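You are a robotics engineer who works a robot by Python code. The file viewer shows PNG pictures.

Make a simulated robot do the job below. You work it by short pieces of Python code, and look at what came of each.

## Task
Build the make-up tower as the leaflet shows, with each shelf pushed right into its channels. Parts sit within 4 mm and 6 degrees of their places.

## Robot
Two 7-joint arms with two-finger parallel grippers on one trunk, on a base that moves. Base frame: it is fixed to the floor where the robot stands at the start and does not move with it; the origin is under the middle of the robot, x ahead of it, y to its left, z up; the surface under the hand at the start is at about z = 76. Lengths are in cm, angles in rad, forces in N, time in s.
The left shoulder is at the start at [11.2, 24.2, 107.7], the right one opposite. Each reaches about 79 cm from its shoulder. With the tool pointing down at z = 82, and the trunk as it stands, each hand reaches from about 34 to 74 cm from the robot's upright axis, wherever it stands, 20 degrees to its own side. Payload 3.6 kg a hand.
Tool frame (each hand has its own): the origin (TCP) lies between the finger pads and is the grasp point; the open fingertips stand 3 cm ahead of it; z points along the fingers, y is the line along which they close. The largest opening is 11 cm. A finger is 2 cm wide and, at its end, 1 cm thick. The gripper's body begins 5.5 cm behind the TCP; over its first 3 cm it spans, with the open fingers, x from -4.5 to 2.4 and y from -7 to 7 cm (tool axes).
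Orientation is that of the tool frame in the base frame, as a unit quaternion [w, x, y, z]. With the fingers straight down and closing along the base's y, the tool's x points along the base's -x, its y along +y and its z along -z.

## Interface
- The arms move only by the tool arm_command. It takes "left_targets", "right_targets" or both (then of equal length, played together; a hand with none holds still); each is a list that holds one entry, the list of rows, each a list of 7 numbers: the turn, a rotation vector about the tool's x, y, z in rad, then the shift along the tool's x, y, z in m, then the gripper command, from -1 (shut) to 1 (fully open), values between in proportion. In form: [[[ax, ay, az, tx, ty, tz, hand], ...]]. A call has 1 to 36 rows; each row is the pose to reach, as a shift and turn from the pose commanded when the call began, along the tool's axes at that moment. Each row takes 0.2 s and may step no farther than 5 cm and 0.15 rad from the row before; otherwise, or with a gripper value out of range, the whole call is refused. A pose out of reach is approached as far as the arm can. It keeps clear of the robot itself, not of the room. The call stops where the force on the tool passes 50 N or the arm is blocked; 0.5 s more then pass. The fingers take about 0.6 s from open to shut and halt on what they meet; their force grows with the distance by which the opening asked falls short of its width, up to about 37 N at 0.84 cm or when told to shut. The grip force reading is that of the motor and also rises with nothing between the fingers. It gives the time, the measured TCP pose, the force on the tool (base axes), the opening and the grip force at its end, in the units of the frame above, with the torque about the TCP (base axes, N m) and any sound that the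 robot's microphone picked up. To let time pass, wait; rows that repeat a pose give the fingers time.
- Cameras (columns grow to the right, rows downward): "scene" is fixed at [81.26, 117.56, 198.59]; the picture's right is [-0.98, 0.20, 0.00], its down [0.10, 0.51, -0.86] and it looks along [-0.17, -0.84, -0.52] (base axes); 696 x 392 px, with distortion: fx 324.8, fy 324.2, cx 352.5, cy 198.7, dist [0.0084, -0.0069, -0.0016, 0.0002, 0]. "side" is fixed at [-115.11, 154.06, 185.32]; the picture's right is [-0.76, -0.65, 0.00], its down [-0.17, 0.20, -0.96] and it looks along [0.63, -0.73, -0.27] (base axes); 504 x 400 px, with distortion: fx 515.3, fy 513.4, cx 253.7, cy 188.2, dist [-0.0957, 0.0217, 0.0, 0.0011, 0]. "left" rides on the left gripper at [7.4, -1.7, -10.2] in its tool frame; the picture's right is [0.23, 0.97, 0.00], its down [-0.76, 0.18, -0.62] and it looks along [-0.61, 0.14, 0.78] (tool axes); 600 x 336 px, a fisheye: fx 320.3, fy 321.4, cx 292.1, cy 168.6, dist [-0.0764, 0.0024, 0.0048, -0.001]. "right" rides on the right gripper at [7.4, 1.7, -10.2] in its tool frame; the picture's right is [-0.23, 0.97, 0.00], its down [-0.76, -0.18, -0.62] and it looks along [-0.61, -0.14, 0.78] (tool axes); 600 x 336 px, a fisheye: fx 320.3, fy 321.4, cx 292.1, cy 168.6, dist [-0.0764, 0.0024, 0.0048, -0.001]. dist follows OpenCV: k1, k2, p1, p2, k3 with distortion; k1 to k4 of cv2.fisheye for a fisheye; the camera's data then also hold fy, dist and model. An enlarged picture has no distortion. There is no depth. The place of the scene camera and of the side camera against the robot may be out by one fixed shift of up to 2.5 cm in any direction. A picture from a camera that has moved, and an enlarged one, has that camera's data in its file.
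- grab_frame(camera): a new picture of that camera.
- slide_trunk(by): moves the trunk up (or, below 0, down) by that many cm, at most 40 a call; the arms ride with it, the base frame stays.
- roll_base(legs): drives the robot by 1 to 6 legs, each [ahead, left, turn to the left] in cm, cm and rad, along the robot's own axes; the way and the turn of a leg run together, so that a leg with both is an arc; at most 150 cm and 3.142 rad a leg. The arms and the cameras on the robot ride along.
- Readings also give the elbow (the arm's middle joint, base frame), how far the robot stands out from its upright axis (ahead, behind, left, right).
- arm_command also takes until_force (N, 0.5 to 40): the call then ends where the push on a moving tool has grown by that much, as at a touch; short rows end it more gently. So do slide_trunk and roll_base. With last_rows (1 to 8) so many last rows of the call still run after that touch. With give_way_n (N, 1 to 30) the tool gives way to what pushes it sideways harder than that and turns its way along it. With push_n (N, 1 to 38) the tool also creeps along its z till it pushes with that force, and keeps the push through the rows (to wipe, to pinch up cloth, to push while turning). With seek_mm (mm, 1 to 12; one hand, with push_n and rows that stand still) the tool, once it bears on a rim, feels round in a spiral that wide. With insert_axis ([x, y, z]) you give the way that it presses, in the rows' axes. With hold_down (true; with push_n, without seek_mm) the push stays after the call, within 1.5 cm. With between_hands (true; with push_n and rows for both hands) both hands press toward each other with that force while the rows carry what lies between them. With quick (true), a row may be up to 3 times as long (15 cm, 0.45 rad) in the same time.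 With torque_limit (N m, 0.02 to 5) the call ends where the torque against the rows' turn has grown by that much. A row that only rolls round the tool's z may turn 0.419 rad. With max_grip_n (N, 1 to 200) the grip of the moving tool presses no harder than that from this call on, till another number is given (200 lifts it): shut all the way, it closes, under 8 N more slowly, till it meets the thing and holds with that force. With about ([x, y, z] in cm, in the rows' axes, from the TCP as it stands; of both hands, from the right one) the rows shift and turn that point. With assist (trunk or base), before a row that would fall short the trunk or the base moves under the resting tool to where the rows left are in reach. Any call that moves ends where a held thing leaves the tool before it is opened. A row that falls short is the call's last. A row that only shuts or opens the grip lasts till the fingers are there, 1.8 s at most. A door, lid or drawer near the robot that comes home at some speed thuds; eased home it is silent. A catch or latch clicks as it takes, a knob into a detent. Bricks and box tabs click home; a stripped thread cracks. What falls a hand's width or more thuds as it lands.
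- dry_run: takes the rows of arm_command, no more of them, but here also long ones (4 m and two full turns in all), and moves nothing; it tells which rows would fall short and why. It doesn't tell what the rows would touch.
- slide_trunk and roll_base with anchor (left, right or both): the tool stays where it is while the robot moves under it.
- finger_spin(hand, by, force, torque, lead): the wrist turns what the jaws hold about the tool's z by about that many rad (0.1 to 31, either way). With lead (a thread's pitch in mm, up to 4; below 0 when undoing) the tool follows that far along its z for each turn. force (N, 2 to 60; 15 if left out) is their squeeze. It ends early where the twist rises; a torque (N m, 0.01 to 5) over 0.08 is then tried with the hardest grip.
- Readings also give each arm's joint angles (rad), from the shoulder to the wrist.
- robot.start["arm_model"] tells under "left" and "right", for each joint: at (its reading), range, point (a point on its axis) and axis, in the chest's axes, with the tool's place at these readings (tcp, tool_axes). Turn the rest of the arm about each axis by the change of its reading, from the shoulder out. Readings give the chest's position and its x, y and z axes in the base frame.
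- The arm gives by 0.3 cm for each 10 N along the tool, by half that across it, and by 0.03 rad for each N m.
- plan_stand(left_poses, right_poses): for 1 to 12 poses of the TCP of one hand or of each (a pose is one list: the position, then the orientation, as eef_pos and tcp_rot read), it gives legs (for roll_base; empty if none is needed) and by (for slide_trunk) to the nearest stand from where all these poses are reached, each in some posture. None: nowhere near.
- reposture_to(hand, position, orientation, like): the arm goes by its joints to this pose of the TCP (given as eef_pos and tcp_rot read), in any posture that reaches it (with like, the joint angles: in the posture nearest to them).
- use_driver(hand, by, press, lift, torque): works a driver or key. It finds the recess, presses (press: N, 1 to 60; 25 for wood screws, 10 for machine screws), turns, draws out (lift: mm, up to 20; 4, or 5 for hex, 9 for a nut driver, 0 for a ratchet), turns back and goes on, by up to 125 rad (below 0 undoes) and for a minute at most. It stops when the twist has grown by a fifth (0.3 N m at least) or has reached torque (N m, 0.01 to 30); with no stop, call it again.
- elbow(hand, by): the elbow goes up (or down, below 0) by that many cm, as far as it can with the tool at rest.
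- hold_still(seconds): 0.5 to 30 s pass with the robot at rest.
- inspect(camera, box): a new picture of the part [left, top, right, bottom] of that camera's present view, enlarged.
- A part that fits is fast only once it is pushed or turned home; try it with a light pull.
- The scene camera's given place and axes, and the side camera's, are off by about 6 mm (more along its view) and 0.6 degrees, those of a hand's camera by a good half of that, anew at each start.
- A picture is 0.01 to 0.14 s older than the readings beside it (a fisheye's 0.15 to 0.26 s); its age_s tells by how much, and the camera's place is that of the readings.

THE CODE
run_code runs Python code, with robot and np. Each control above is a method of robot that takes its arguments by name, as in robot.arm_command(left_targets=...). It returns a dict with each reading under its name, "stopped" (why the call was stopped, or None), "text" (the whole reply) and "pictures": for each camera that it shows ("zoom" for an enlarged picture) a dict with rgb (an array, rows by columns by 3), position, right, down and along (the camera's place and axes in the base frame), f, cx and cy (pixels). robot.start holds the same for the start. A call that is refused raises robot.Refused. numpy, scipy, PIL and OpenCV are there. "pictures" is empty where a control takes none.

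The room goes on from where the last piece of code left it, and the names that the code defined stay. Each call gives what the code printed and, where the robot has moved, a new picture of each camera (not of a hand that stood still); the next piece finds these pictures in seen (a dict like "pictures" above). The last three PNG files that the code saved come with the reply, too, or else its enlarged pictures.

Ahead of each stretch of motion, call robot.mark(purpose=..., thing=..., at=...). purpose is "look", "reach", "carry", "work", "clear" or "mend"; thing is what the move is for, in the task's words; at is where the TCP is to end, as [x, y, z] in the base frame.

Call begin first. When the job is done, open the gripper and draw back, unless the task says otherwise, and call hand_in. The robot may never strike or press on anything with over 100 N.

Request:
begin()

```text
The code runs in /workdir/runs/start0.
time_s: 0.0
left_eef_pos: [43.84, 20.36, 109.16]
left_tcp_rot: [-0.001, -0.001, 1.0, 0.0]
left_wrist_force: [0.8, 0.0, -0.9]
left_torque: [-0.02, -0.02, -0.03]
left_gripper_width: 11.0
left_grasp_force: 0.0
left_joint angles: [2.625, 0.803, -1.861, 1.946, 2.861, -2.04, 1.775]
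left_elbow: [28.47, 44.36, 123.95]
right_eef_pos: [46.78, -22.57, 108.01]
right_tcp_rot: [0.0, 0.0, 1.0, 0.001]
right_wrist_force: [-0.6, -0.3, 0.0]
right_torque: [0.01, -0.01, -0.01]
right_gripper_width: 10.98
right_grasp_force: 0.2
right_joint angles: [2.436, 0.841, -1.707, 1.861, -1.866, 2.194, -2.876]
right_elbow: [30.24, -45.38, 120.28]
trunk travel left (down, up): [-19.5, 56.8]
robot x, y, heading: [0.13, -0.38, 0.001]
stands out: [52.4, 27.4, 51.7, 52.3]
chest position: [9.36, -0.0, 108.14]
chest axes: [[0.9662, 0.0, -0.258], [0.0, 1.0, 0.0], [0.258, 0.0, 0.9662]]
at 0 s; pictures: scene, right, left, side
```

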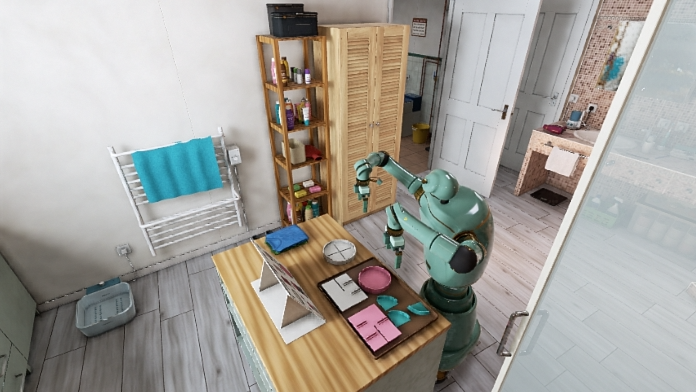

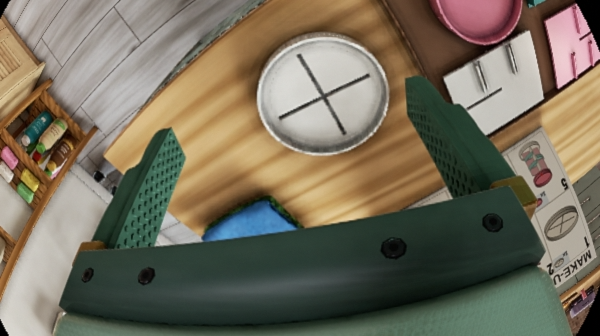

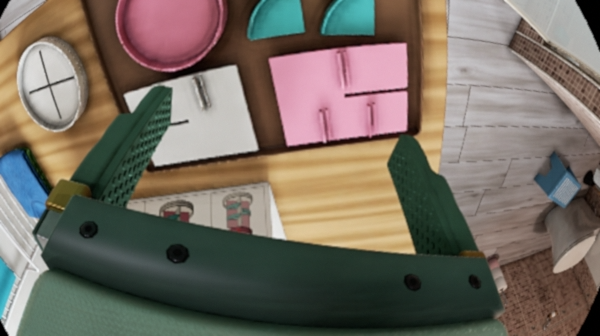

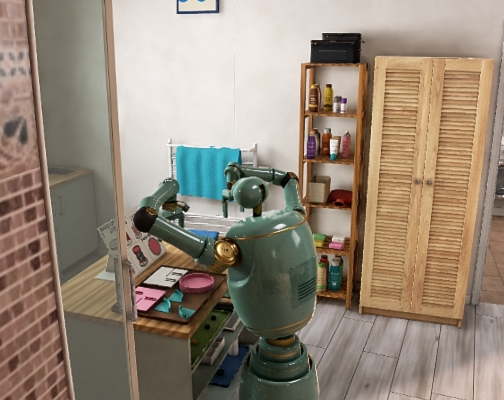

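```python
from PIL import Image
import cv2, json
print(robot.start.keys())
def save(p,name,scale=1):
    im=Image.fromarray(p['rgb'] if isinstance(p,dict) else p)
    if scale!=1: im=im.resize((int(im.width*scale),int(im.height*scale)),Image.LANCZOS)
    im.save(name)
r=robot.inspect(camera='scene',box=[300,225,450,370]); z1=r['pictures']['zoom']; print({k:v for k,v in z1.items() if k!='rgb'}, z1['rgb'].shape); save(z1,'a.png')
r=robot.inspect(camera='side',box=[90,200,180,290]); z2=r['pictures']['zoom']; save(z2,'b.png')
r=robot.inspect(camera='side',box=[120,250,230,330]); z3=r['pictures']['zoom']; save(z3,'c.png')
print(r['text'])
print(robot.start['arm_model'])
```

```text
dict_keys(['stopped', 'text', 'time_s', 'left_eef_pos', 'left_tcp_rot', 'left_wrist_force', 'left_torque', 'left_gripper_width', 'left_grasp_force', 'left_joint angles', 'left_elbow', 'right_eef_pos', 'right_tcp_rot', 'right_wrist_force', 'right_torque', 'right_gripper_width', 'right_grasp_force', 'right_joint angles', 'right_elbow', 'trunk travel left (down, up)', 'robot x, y, heading', 'stands out', 'chest position', 'chest axes', 'pictures', 'arm_model'])
{'position': array([ 81.26, 117.56, 198.59]), 'right': array([-0.9807,  0.1956,  0.    ]), 'down': array([ 0.101 ,  0.5067, -0.8562]), 'along': array([-0.1675, -0.8397, -0.5167]), 'f': 870.2, 'cx': 287.7, 'cy': -70.7, 'age_s': 0.039} (390, 696, 3)
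4.50 times; it has an f, cx and cy of its own
{'left': {'at': [2.6248, 0.80372, -1.86035, 1.94587, 2.8599, -2.04081, 1.775], 'range': [[-1.15192, 2.96706], [-0.40143, 2.56563], [-2.56563, 2.56563], [0.03491, 2.51327], [-2.86234, 2.86234], [-2.86234, 2.86234], [-3.00197, 3.00197]], 'point': [[1.93, 17.37, 0.01], [1.93, 24.17, 0.01], [5.13, 30.91, 5.66], [14.33, 44.69, 20.18], [19.78, 37.8, 24.21], [28.06, 20.52, 28.25], [29.48, 20.51, 22.93]], 'axis': [[0.0, -1.0, 0.0], [-0.8697, 0.0, 0.4936], [-0.3426, -0.7199, -0.6036], [0.732, 0.1982, -0.6518], [-0.4224, 0.8827, -0.206], [-0.9488, 0.1741, 0.2635], [-0.2589, 0.0002, 0.9659]], 'slides': [False, False, False, False, False, False, False], 'tcp': [32.98, 20.51, 9.89], 'tool_axes': [[-0.9659, -0.0019, -0.2589], [-0.0018, 1.0, -0.0007], [0.2589, -0.0002, -0.9659]]}, 'right': {'at': [2.437, 0.84107, -1.70693, 1.86087, -1.86541, 2.1944, -2.877], 'range': [[-1.15192, 2.96706], [-0.40143, 2.56563], [-2.56563, 2.56563], [0.03491, 2.51327], [-2.86234, 2.86234], [-2.86234, 2.86234], [-3.00197, 3.00197]], 'point': [[1.93, -17.37, 0.01], [1.93, -24.17, 0.01], [5.97, -31.15, 4.77], [17.09, -45.5, 17.25], [22.77, -39.23, 21.93], [31.27, -22.66, 27.99], [32.68, -22.66, 22.68]], 'axis': [[0.0, -1.0, 0.0], [0.7623, 0.0, -0.6472], [0.4315, -0.7454, 0.5082], [-0.6897, 0.0905, 0.7184], [0.4337, 0.8461, 0.3098], [-0.0901, 0.8357, -0.5418], [0.2577, -0.0002, -0.9662]], 'slides': [False, False, False, False, False, False, False], 'tcp': [36.16, -22.67, 9.63], 'tool_axes': [[-0.9662, -0.0002, -0.2577], [-0.0002, 1.0, -0.0002], [0.2577, -0.0002, -0.9662]]}}
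at 0 s; pictures: a.png, b.png, c.png
```

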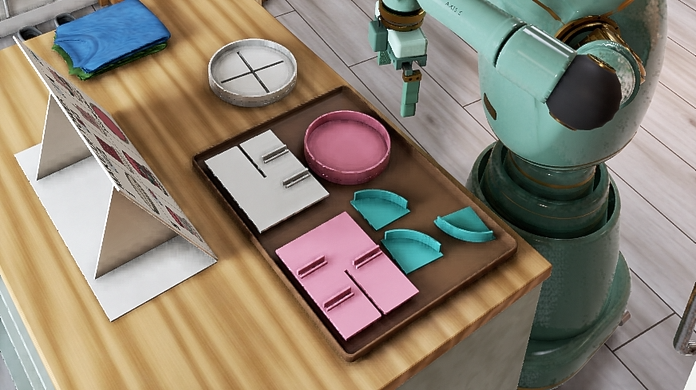

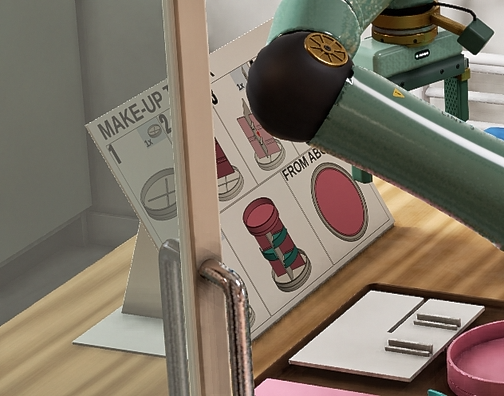

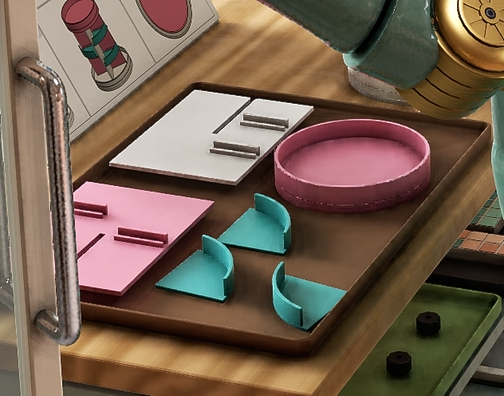

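```python
r=robot.inspect(camera='right',box=[470,110,600,320]); zr=r['pictures']['zoom']; save(zr,'a.png'); print(zr['rgb'].shape)
r=robot.inspect(camera='left',box=[120,165,300,250]); zl=r['pictures']['zoom']; save(zl,'b.png')
r=robot.inspect(camera='left',box=[100,0,440,190]); zl2=r['pictures']['zoom']; save(zl2,'c.png')
for c,p in robot.start['pictures'].items(): print(c,{k:v for k,v in p.items() if k!='rgb'})
```

```text
(600, 600, 3)
scene {'position': array([ 81.26, 117.56, 198.59]), 'right': array([-0.9807,  0.1956,  0.    ]), 'down': array([ 0.101 ,  0.5067, -0.8562]), 'along': array([-0.1675, -0.8397, -0.5167]), 'f': 324.8, 'cx': 352.5, 'cy': 198.7, 'fy': 324.2, 'dist': array([ 0.0084, -0.0069, -0.0016,  0.0002,  0.    ]), 'model': 'radial', 'age_s': 0.039}
right {'position': array([ 39.39, -21.08, 118.25]), 'right': array([2.276e-01, 9.738e-01, 2.000e-04]), 'down': array([ 0.7617, -0.1781,  0.6229]), 'along': array([ 0.6066, -0.1417, -0.7823]), 'f': 320.3, 'cx': 292.1, 'cy': 168.6, 'fy': 321.4, 'dist': array([-0.0764,  0.0024,  0.0048, -0.001 ]), 'model': 'fisheye', 'age_s': 0.243}
left {'position': array([ 36.41,  18.75, 119.45]), 'right': array([-0.2295,  0.9733,  0.0011]), 'down': array([0.7625, 0.179 , 0.6218]), 'along': array([ 0.605 ,  0.1435, -0.7832]), 'f': 320.3, 'cx': 292.1, 'cy': 168.6, 'fy': 321.4, 'dist': array([-0.0764,  0.0024,  0.0048, -0.001 ]), 'model': 'fisheye', 'age_s': 0.218}
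side {'position': array([-115.11,  154.06,  185.32]), 'right': array([-0.7605, -0.6494,  0.    ]), 'down': array([-0.1732,  0.2028, -0.9638]), 'along': array([ 0.6258, -0.7329, -0.2667]), 'f': 515.3, 'cx': 253.7, 'cy': 188.2, 'fy': 513.4, 'dist': array([-0.0957,  0.0217,  0.    ,  0.0011,  0.    ]), 'model': 'radial', 'age_s': 0.043}
at 0 s; pictures: a.png, b.png, c.png
```

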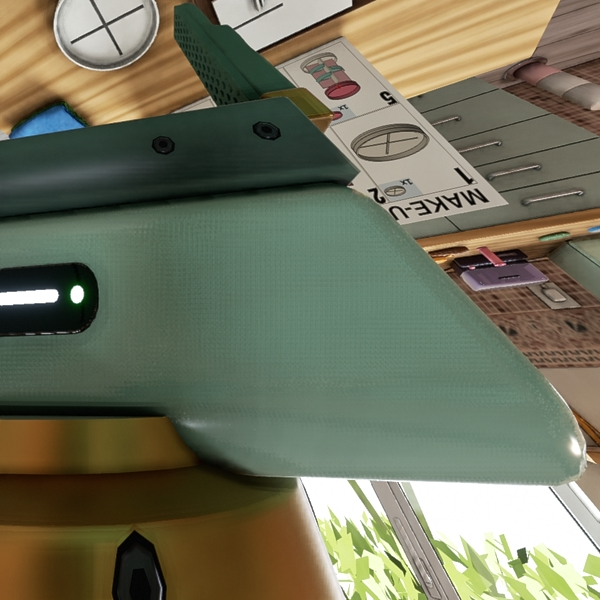

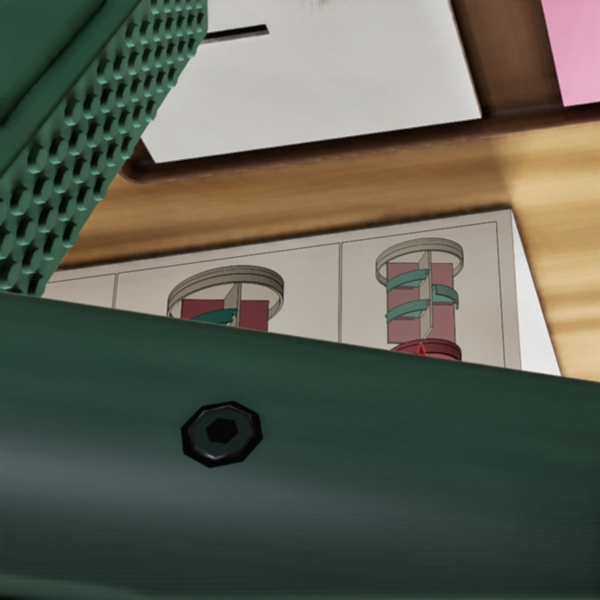

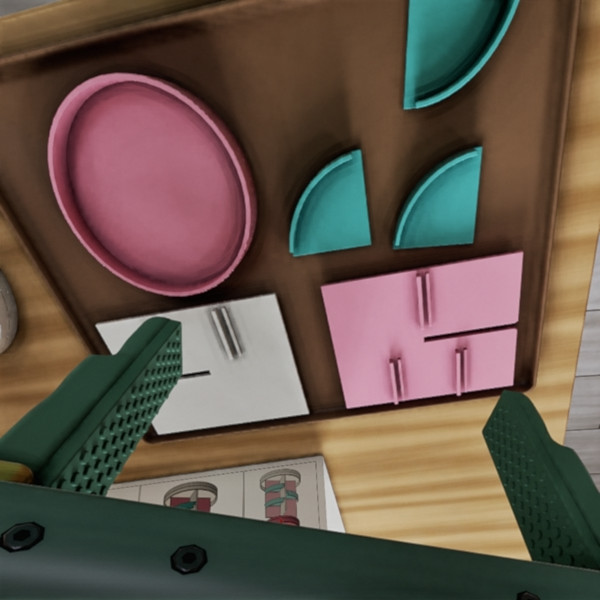

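```python
r=robot.inspect(camera='side',box=[96,206,176,270]); z=r['pictures']['zoom']; save(z,'a.png',2); print(r['text'])
r=robot.inspect(camera='scene',box=[240,240,356,320]); z=r['pictures']['zoom']; save(z,'b.png',2); print(r['text'])
r=robot.inspect(camera='right',box=[500,130,600,270]); z=r['pictures']['zoom']; save(np.ascontiguousarray(z['rgb'][::-1,::-1]),'c.png',2); print(r['text'])
```

```text
6.07 times; it has an f, cx and cy of its own
4.86 times; it has an f, cx and cy of its own
1.73 times; it has an f, cx and cy of its own
at 0 s; pictures: a.png, b.png, c.png
```

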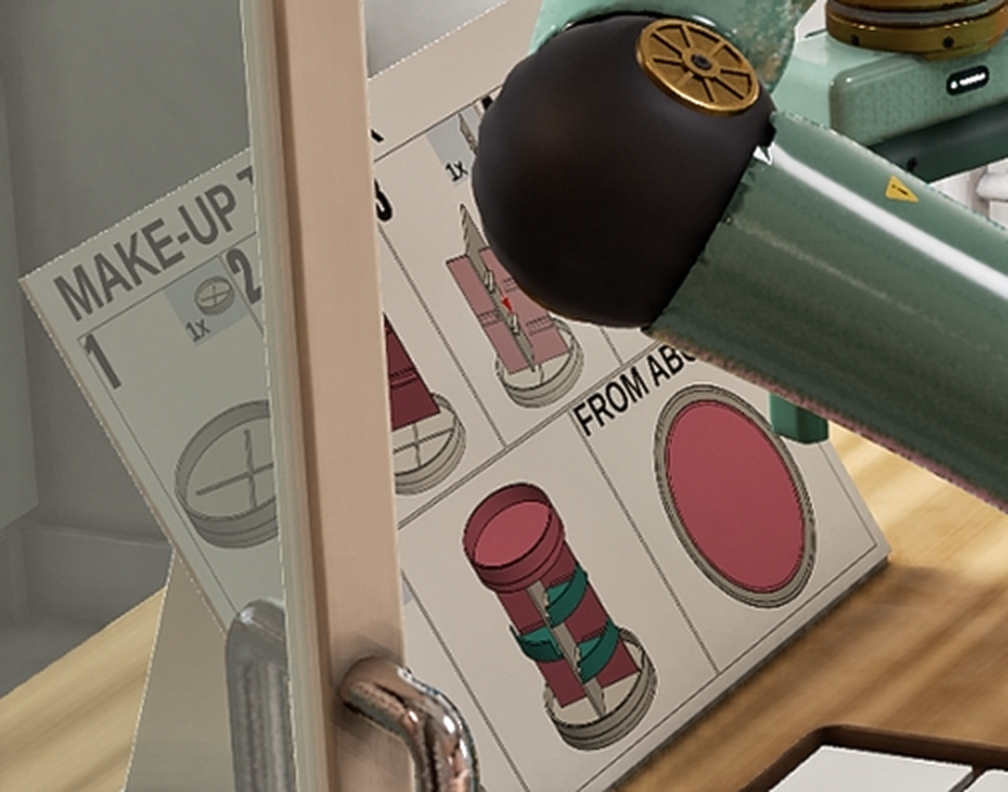

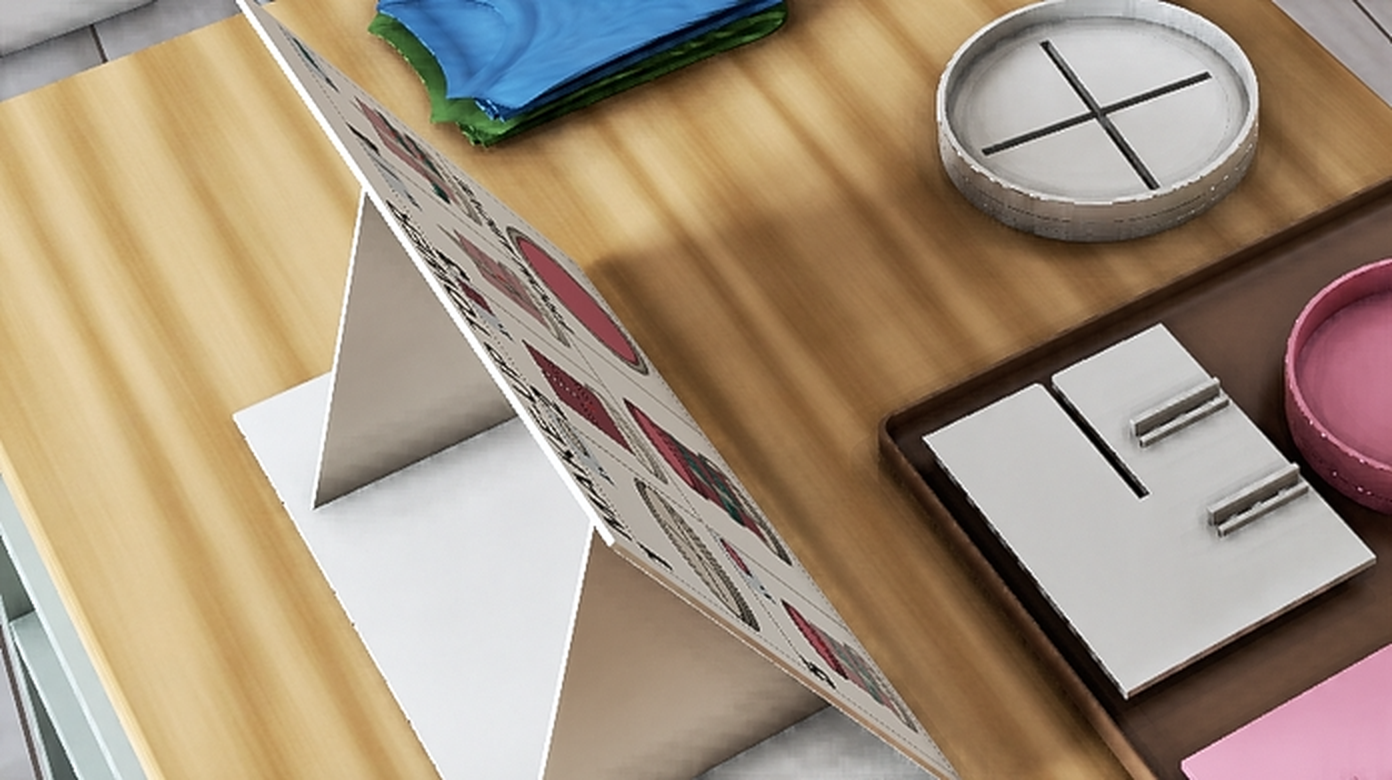

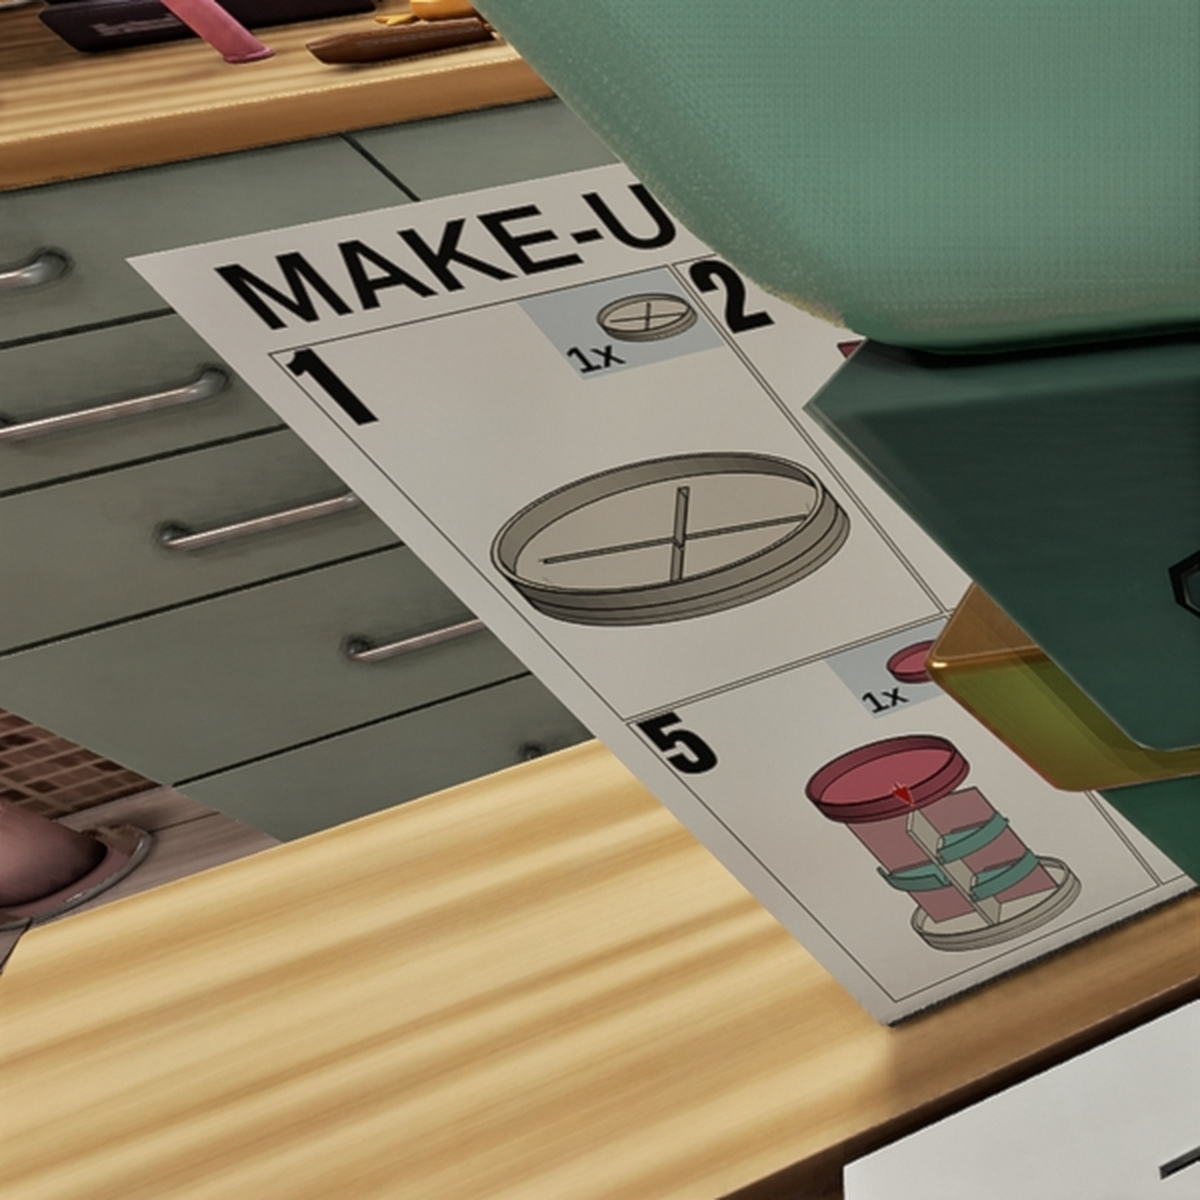

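```python
from scipy.spatial.transform import Rotation as Rot
from PIL import ImageDraw
np.set_printoptions(precision=3,suppress=True,linewidth=150)
def ray(p,uv):
    u,v=uv
    if 'model' in p and p.get('model') is not None and 'dist' in p:
        K=np.array([[p['f'],0,p['cx']],[0,p['fy'],p['cy']],[0,0,1.]])
        pt=np.array([[[u,v]]],float)
        if p['model']=='fisheye': x,y=cv2.fisheye.undistortPoints(pt,K,np.array(p['dist'],float))[0,0]
        else: x,y=cv2.undistortPoints(pt,K,np.array(p['dist'],float))[0,0]
    else:
        x=(u-p['cx'])/p['f']; y=(v-p['cy'])/p['f']
    d=x*np.array(p['right'])+y*np.array(p['down'])+np.array(p['along'])
    return np.array(p['position'],float),d/np.linalg.norm(d)
def onz(p,uv,z):
    o,d=ray(p,uv); return o+d*(z-o[2])/d[2]
def onplane(p,uv,P,n):
    o,d=ray(p,uv); return o+d*np.dot(np.array(P)-o,n)/np.dot(d,n)
def tri(*obs):
    A=np.zeros((3,3));b=np.zeros(3);rs=[]
    for p,uv in obs:
        o,d=ray(p,uv);M=np.eye(3)-np.outer(d,d);A+=M;b+=M@o;rs.append((o,M))
    X=np.linalg.solve(A,b)
    return X,np.array([np.linalg.norm(M@(X-o)) for o,M in rs])
def proj(p,X):
    X=np.atleast_2d(np.array(X,float))-np.array(p['position'])
    C=np.stack([X@p['right'],X@p['down'],X@p['along']],1)
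    if 'model' in p and 'dist' in p:
        K=np.array([[p['f'],0,p['cx']],[0,p['fy'],p['cy']],[0,0,1.]])
        if p['model']=='fisheye': return cv2.fisheye.projectPoints(C[None],np.zeros(3),np.zeros(3),K,np.array(p['dist'],float))[0][0]
        return cv2.projectPoints(C,np.zeros(3),np.zeros(3),K,np.array(p['dist'],float))[0][:,0]
    return np.stack([C[:,0]/C[:,2]*p['f']+p['cx'],C[:,1]/C[:,2]*p['f']+p['cy']],1)
def zoom(cam,box):
    return robot.inspect(camera=cam,box=[int(round(b)) for b in box])['pictures']['zoom']
def show(p,name,s=2,pts=None,lines=None,grid=True,crop=None):
    im=Image.fromarray(p['rgb'])
    ox=oy=0
    if crop is not None: im=im.crop(crop); ox,oy=crop[0],crop[1]
    W,H=im.size
    im=im.resize((int(W*s),int(H*s)),Image.LANCZOS); d=ImageDraw.Draw(im)
    T=lambda u,v:((u-ox+.5)*s-.5,(v-oy+.5)*s-.5)
    if lines is not None:
        for L in lines:
            q=proj(p,L); d.line([T(*a) for a in q],fill=(255,255,0),width=1)
    if pts is not None:
        for u,v in proj(p,pts):
            x,y=T(u,v); d.line([x-5,y,x+5,y],fill=(255,0,0)); d.line([x,y-5,x,y+5],fill=(255,0,0))
    im.save(name)
S=dict(robot.start['pictures'])
zs1=zoom('scene',[312,268,428,333]); show(zs1,'a.png'); 
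zs2=zoom('scene',[335,295,451,360]); show(zs2,'b.png')
zl1=zoom('left',[262,30,420,155]); show(zl1,'c.png')
for z in (zs1,zs2,zl1): print({k:v for k,v in z.items() if k!='rgb'},z['rgb'].shape)
```

```text
{'position': array([ 81.26, 117.56, 198.59]), 'right': array([-0.981,  0.196,  0.   ]), 'down': array([ 0.101,  0.507, -0.856]), 'along': array([-0.168, -0.84 , -0.517]), 'f': 1941.8, 'cx': 243.3, 'cy': -415.5, 'age_s': 0.039} (390, 696, 3)
{'position': array([ 81.26, 117.56, 198.59]), 'right': array([-0.981,  0.196,  0.   ]), 'down': array([ 0.101,  0.507, -0.856]), 'along': array([-0.168, -0.84 , -0.517]), 'f': 1941.8, 'cx': 106.1, 'cy': -577.3, 'age_s': 0.039} (390, 696, 3)
{'position': array([ 36.41,  18.75, 119.45]), 'right': array([-0.23 ,  0.973,  0.001]), 'down': array([0.762, 0.179, 0.622]), 'along': array([ 0.605,  0.143, -0.783]), 'f': 1050.0, 'cx': 107.2, 'cy': 588.1, 'age_s': 0.218} (600, 600, 3)
at 0 s; pictures: a.png, b.png, c.png
```

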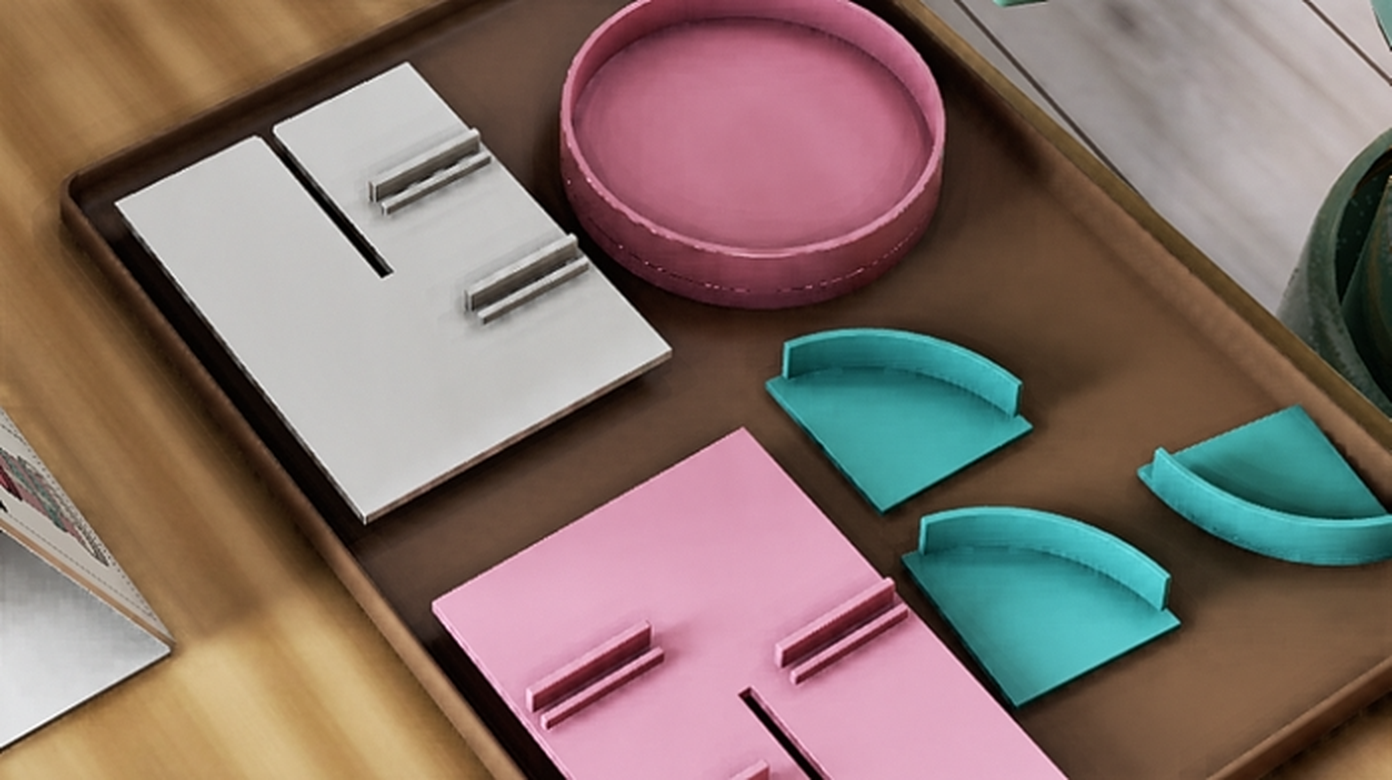

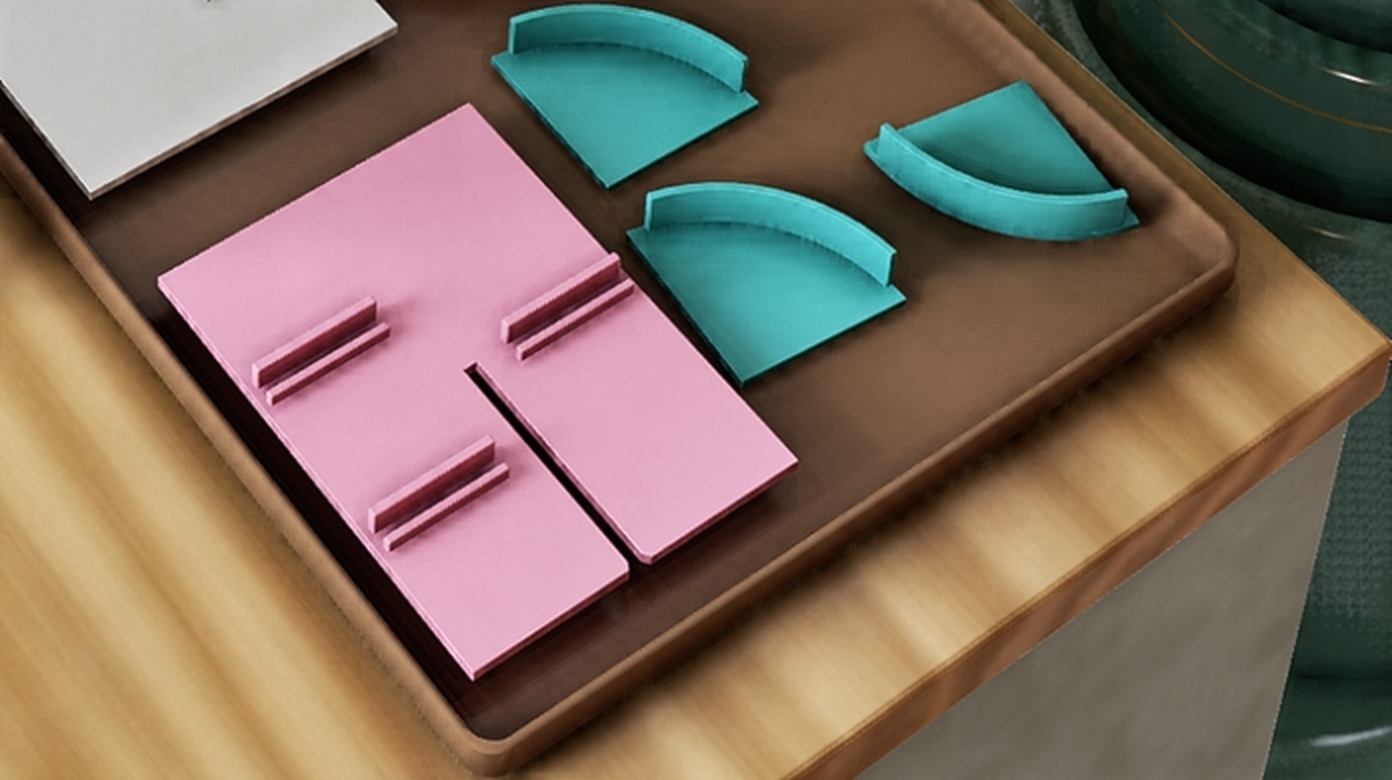

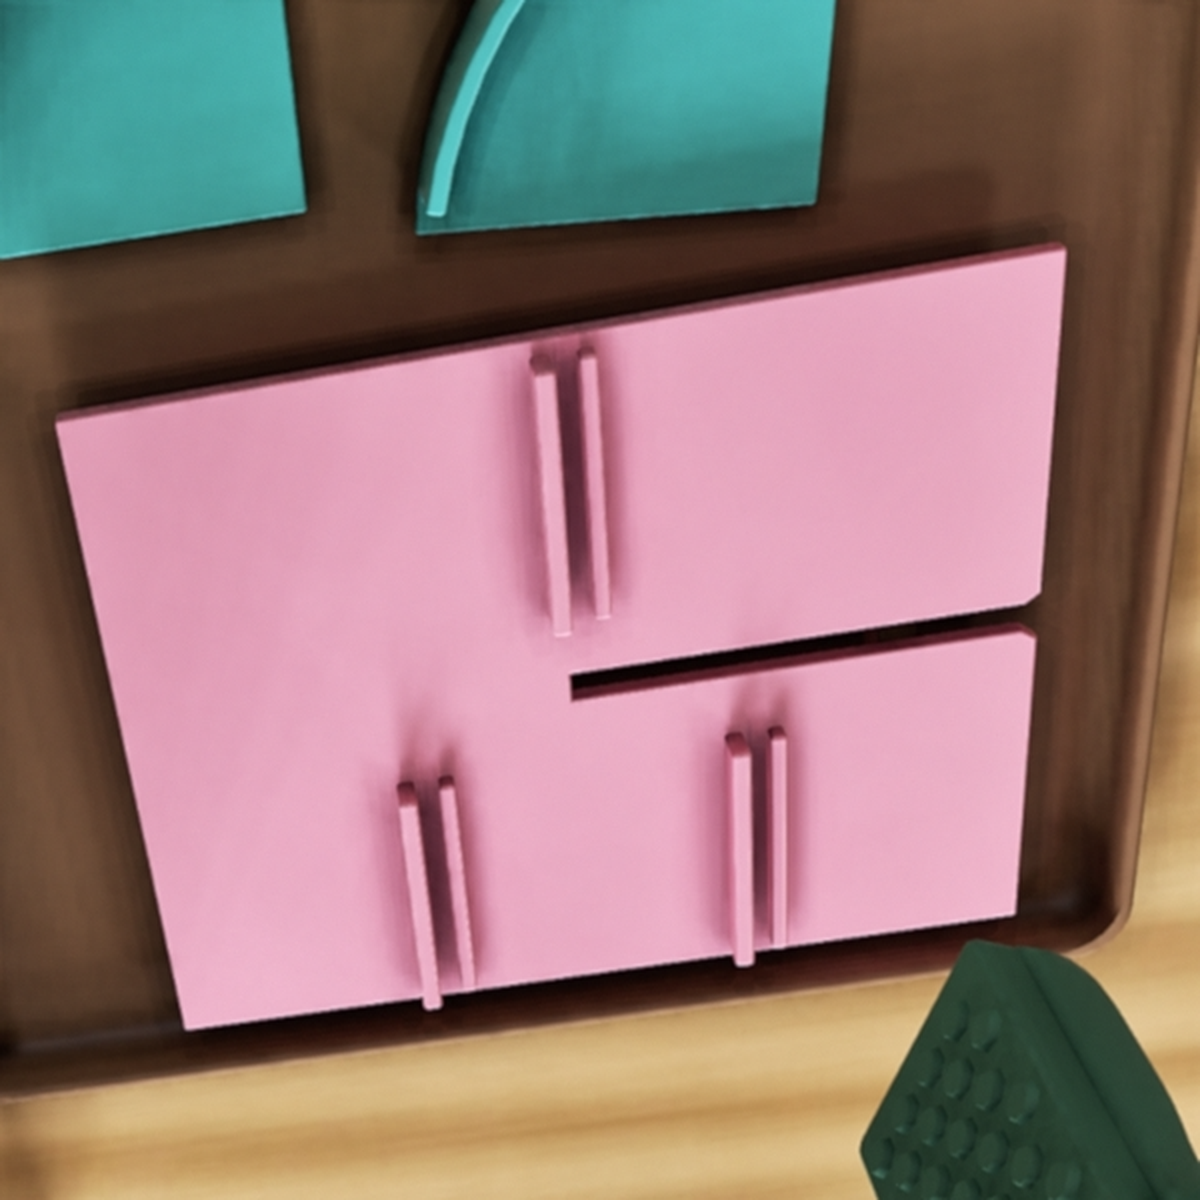

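```python
zr1=zoom('right',[440,20,560,140]); show(zr1,'a.png')
zl2=zoom('left',[120,55,265,175]); show(zl2,'b.png')
zd1=zoom('side',[128,262,212,328]); show(zd1,'c.png',s=2.5)
```

```text
at 0 s; pictures: a.png, b.png, c.png
```

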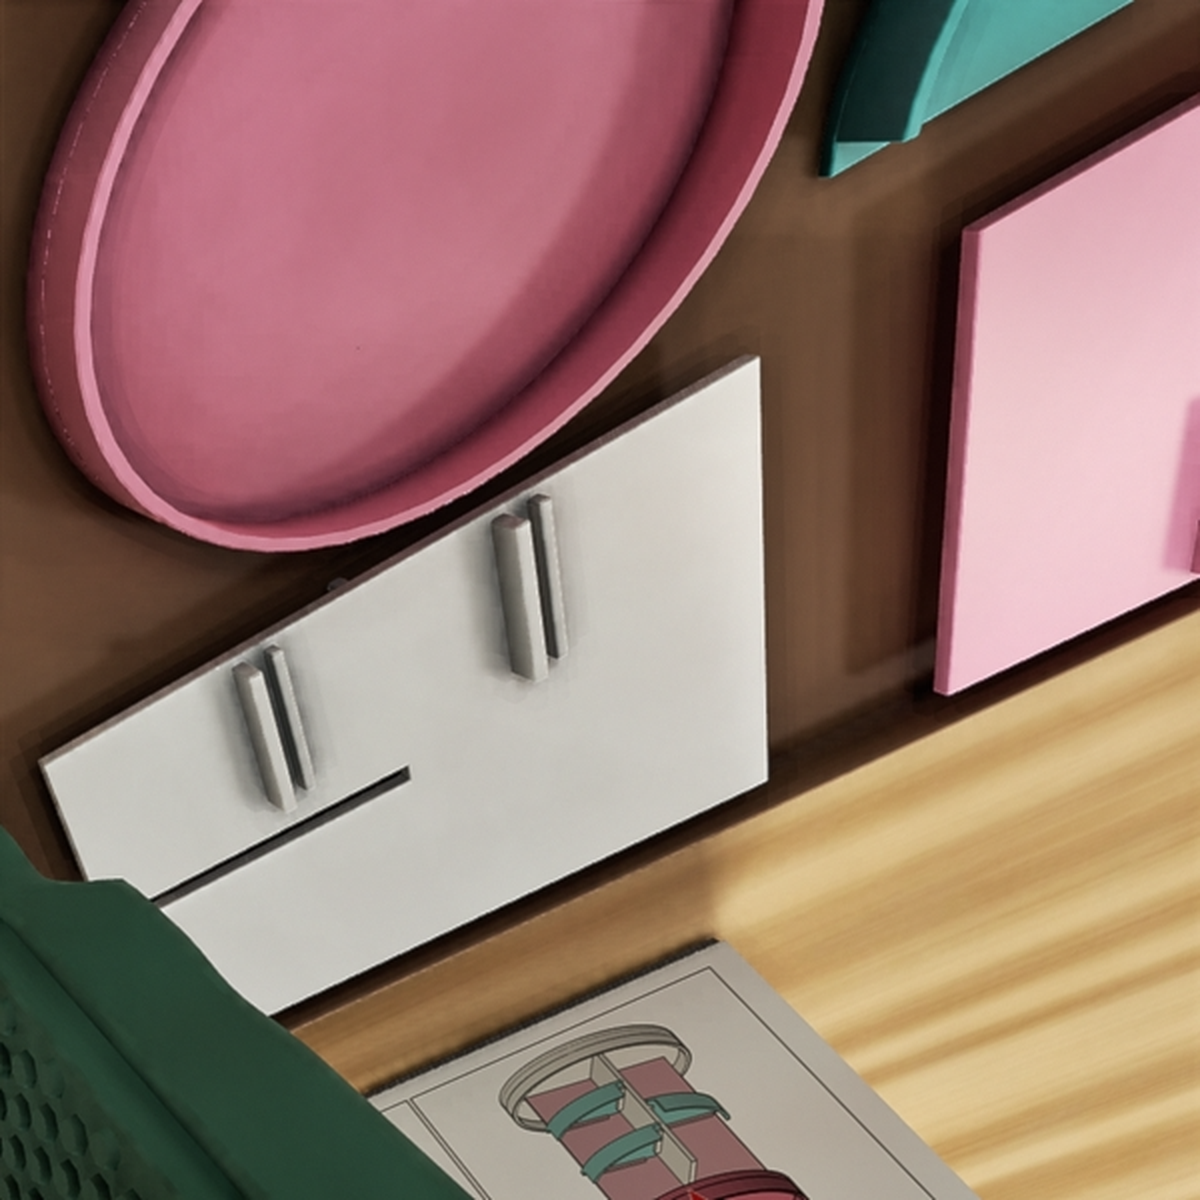

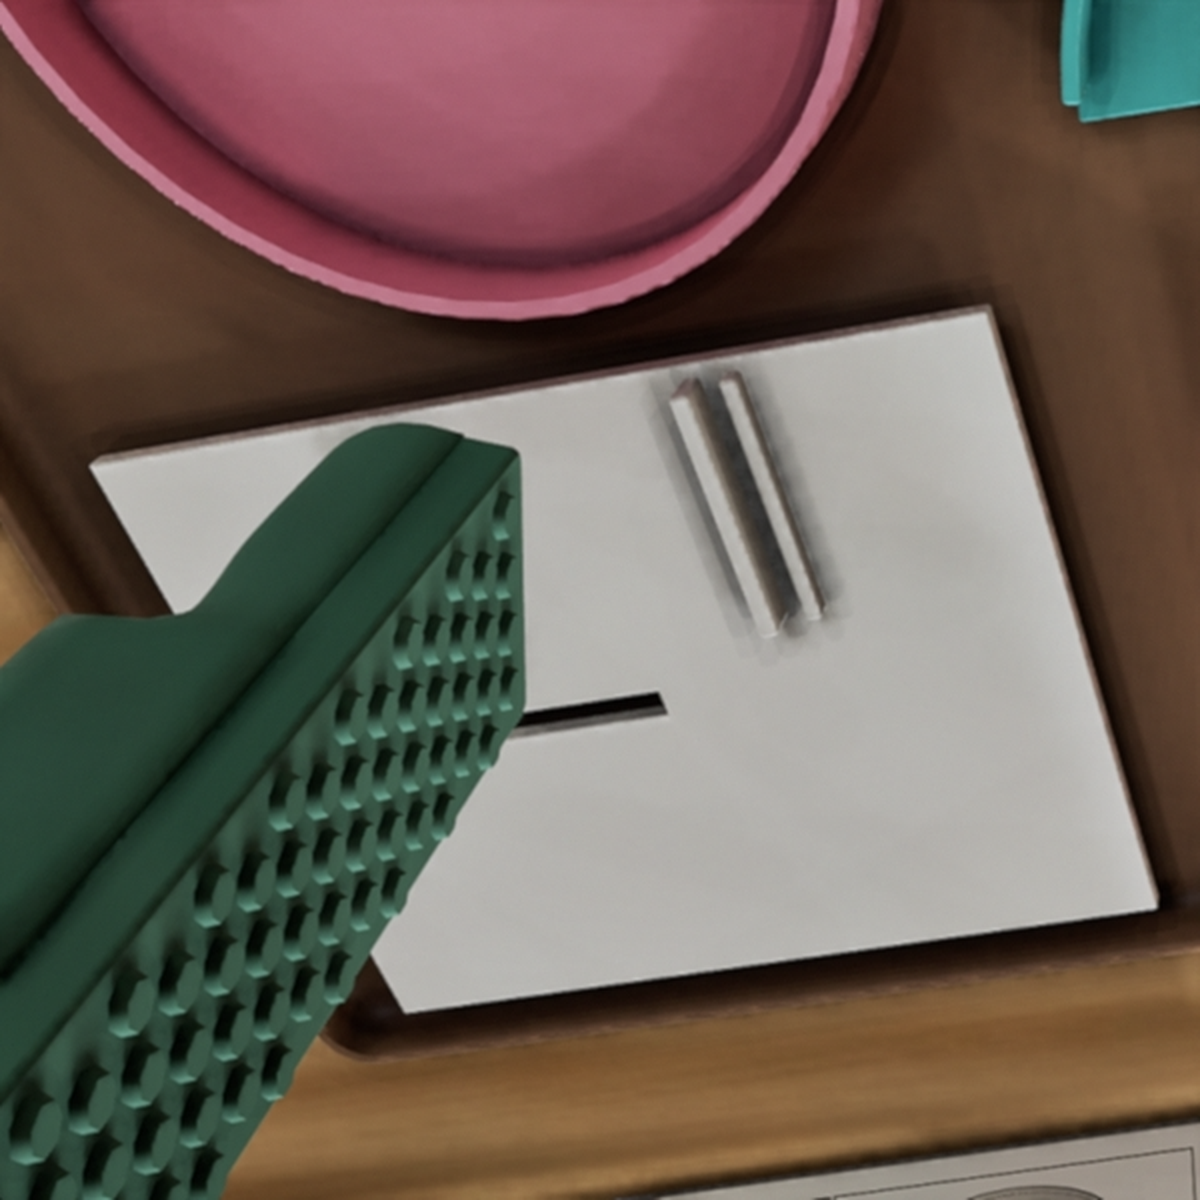

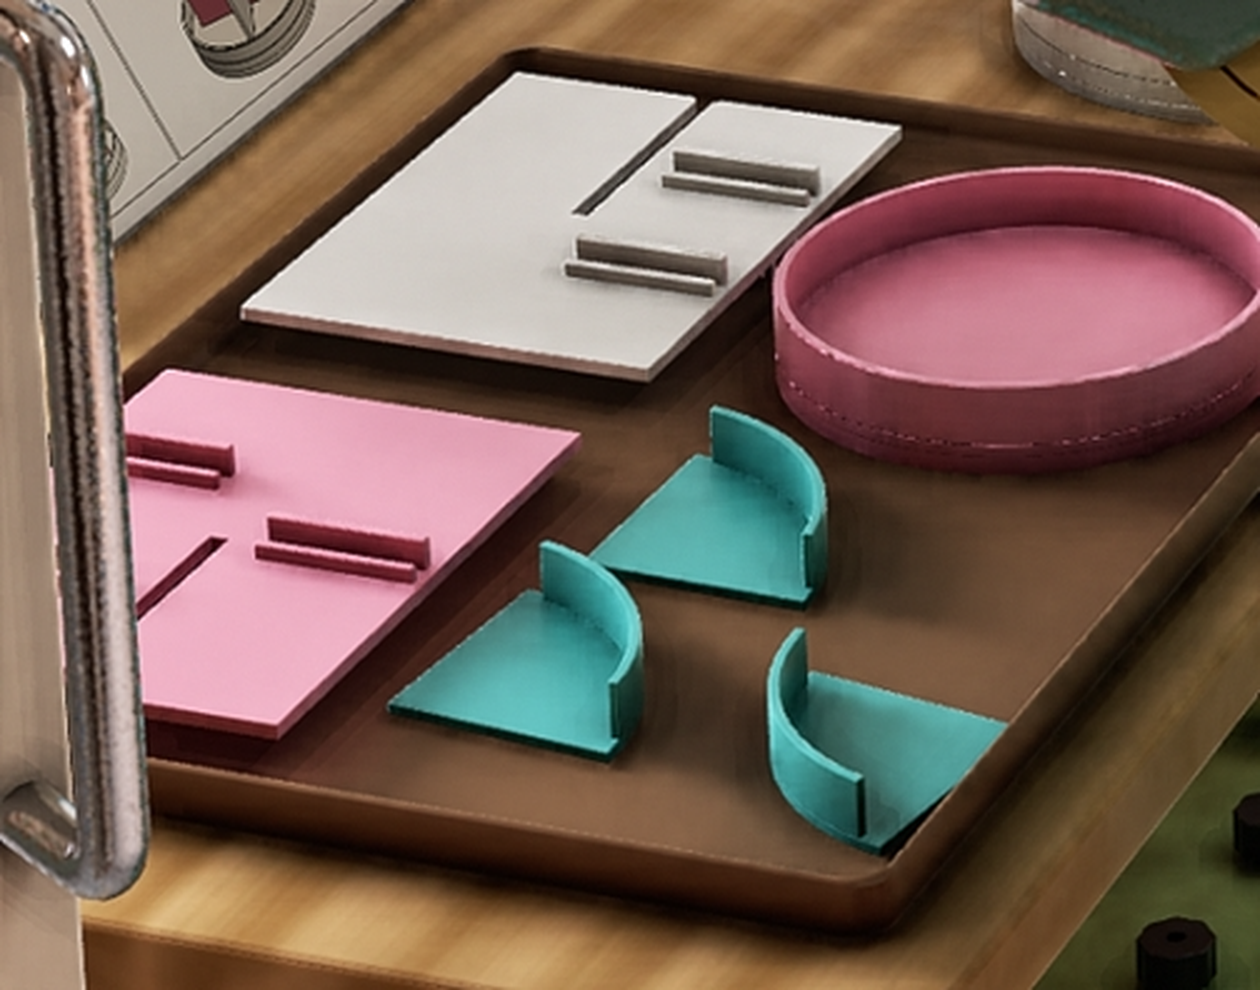

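```python
def h(x,y,s=2): return ((x+.5)/s-.5,(y+.5)/s-.5)
obs={
'pA':[(zl1,h(57,422)),(zr1,h(980,231)),(zs2,h(469,103)),(zd1,h(581,433,2.5))],
'pB':[(zl1,h(186,1030)),(zr1,h(947,695)),(zs2,h(159,277)),(zd1,h(168,369,2.5))],
'pC':[(zl1,h(1016,913)),(zs2,h(474,671))],
'pD':[(zl1,h(1066,249)),(zs2,h(797,461)),(zd1,h(277,724,2.5))],
'wA':[(zl2,h(91,466)),(zr1,h(46,765)),(zs1,h(407,62)),(zd1,h(902,126,2.5))],
'wB':[(zl2,h(407,1013)),(zs1,h(115,204)),(zd1,h(517,72,2.5))],
'wC':[(zl2,h(1155,909)),(zr1,h(768,780)),(zs1,h(365,517)),(zd1,h(241,307,2.5))],
'wD':[(zl2,h(986,309)),(zr1,h(759,358)),(zs1,h(671,350)),(zd1,h(648,369,2.5))],
'wS':[(zl2,h(668,713)),(zr1,h(411,779)),(zs1,h(381,277)),(zd1,h(571,213,2.5))],
's1a':[(zl2,h(1081,121)),(zr1,h(832,175)),(zs1,h(766,383)),(zd1,h(697,455,2.5))],
}
for k,o in obs.items():
    X,e=tri(*o); hh=[a for a in o if a[0]['position'][2]<130]
    print(k,X,e, tri(*hh) if len(hh)>1 else '')
```

```text
pA [50.804 18.885 78.821] [0.34  0.966 1.132 1.123] (array([50.301, 18.969, 78.306]), array([0.322, 0.322]))
pB [64.097 24.488 78.691] [0.283 0.995 1.181 1.056] (array([63.602, 24.554, 78.289]), array([0.364, 0.364]))
pC [56.63  41.497 79.262] [0.575 0.575] 
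pD [43.743 36.41  79.031] [0.633 0.845 0.896] 
wA [60.022 -2.848 78.785] [0.411 1.042 1.323 1.113] (array([59.452, -2.822, 78.322]), array([0.326, 0.326]))
wB [73.716  2.716 78.834] [0.753 1.071 0.916] 
wC [65.929 20.228 78.663] [0.291 0.993 1.175 1.062] (array([65.344, 20.215, 78.382]), array([0.35, 0.35]))
wD [52.614 14.619 78.783] [0.397 0.954 1.161 1.142] (array([52.056, 14.641, 78.359]), array([0.282, 0.282]))
wS [63.234  8.811 78.725] [0.395 1.025 1.293 1.13 ] (array([62.633,  8.835, 78.349]), array([0.317, 0.317]))
s1a [49.009 15.817 77.516] [0.309 1.01  1.119 1.138] (array([48.46 , 15.849, 77.068]), array([0.356, 0.356]))
at 0 s; pictures: none, as the robot has not moved
```

```python
zr2=zoom('right',[250,22,398,165]); show(zr2,'a.png')
zl3=zoom('left',[10,30,100,140]); show(zl3,'b.png')
zs3=zoom('scene',[315,208,431,273]); show(zs3,'c.png')
```

```text
at 0 s; pictures: a.png, b.png, c.png
```

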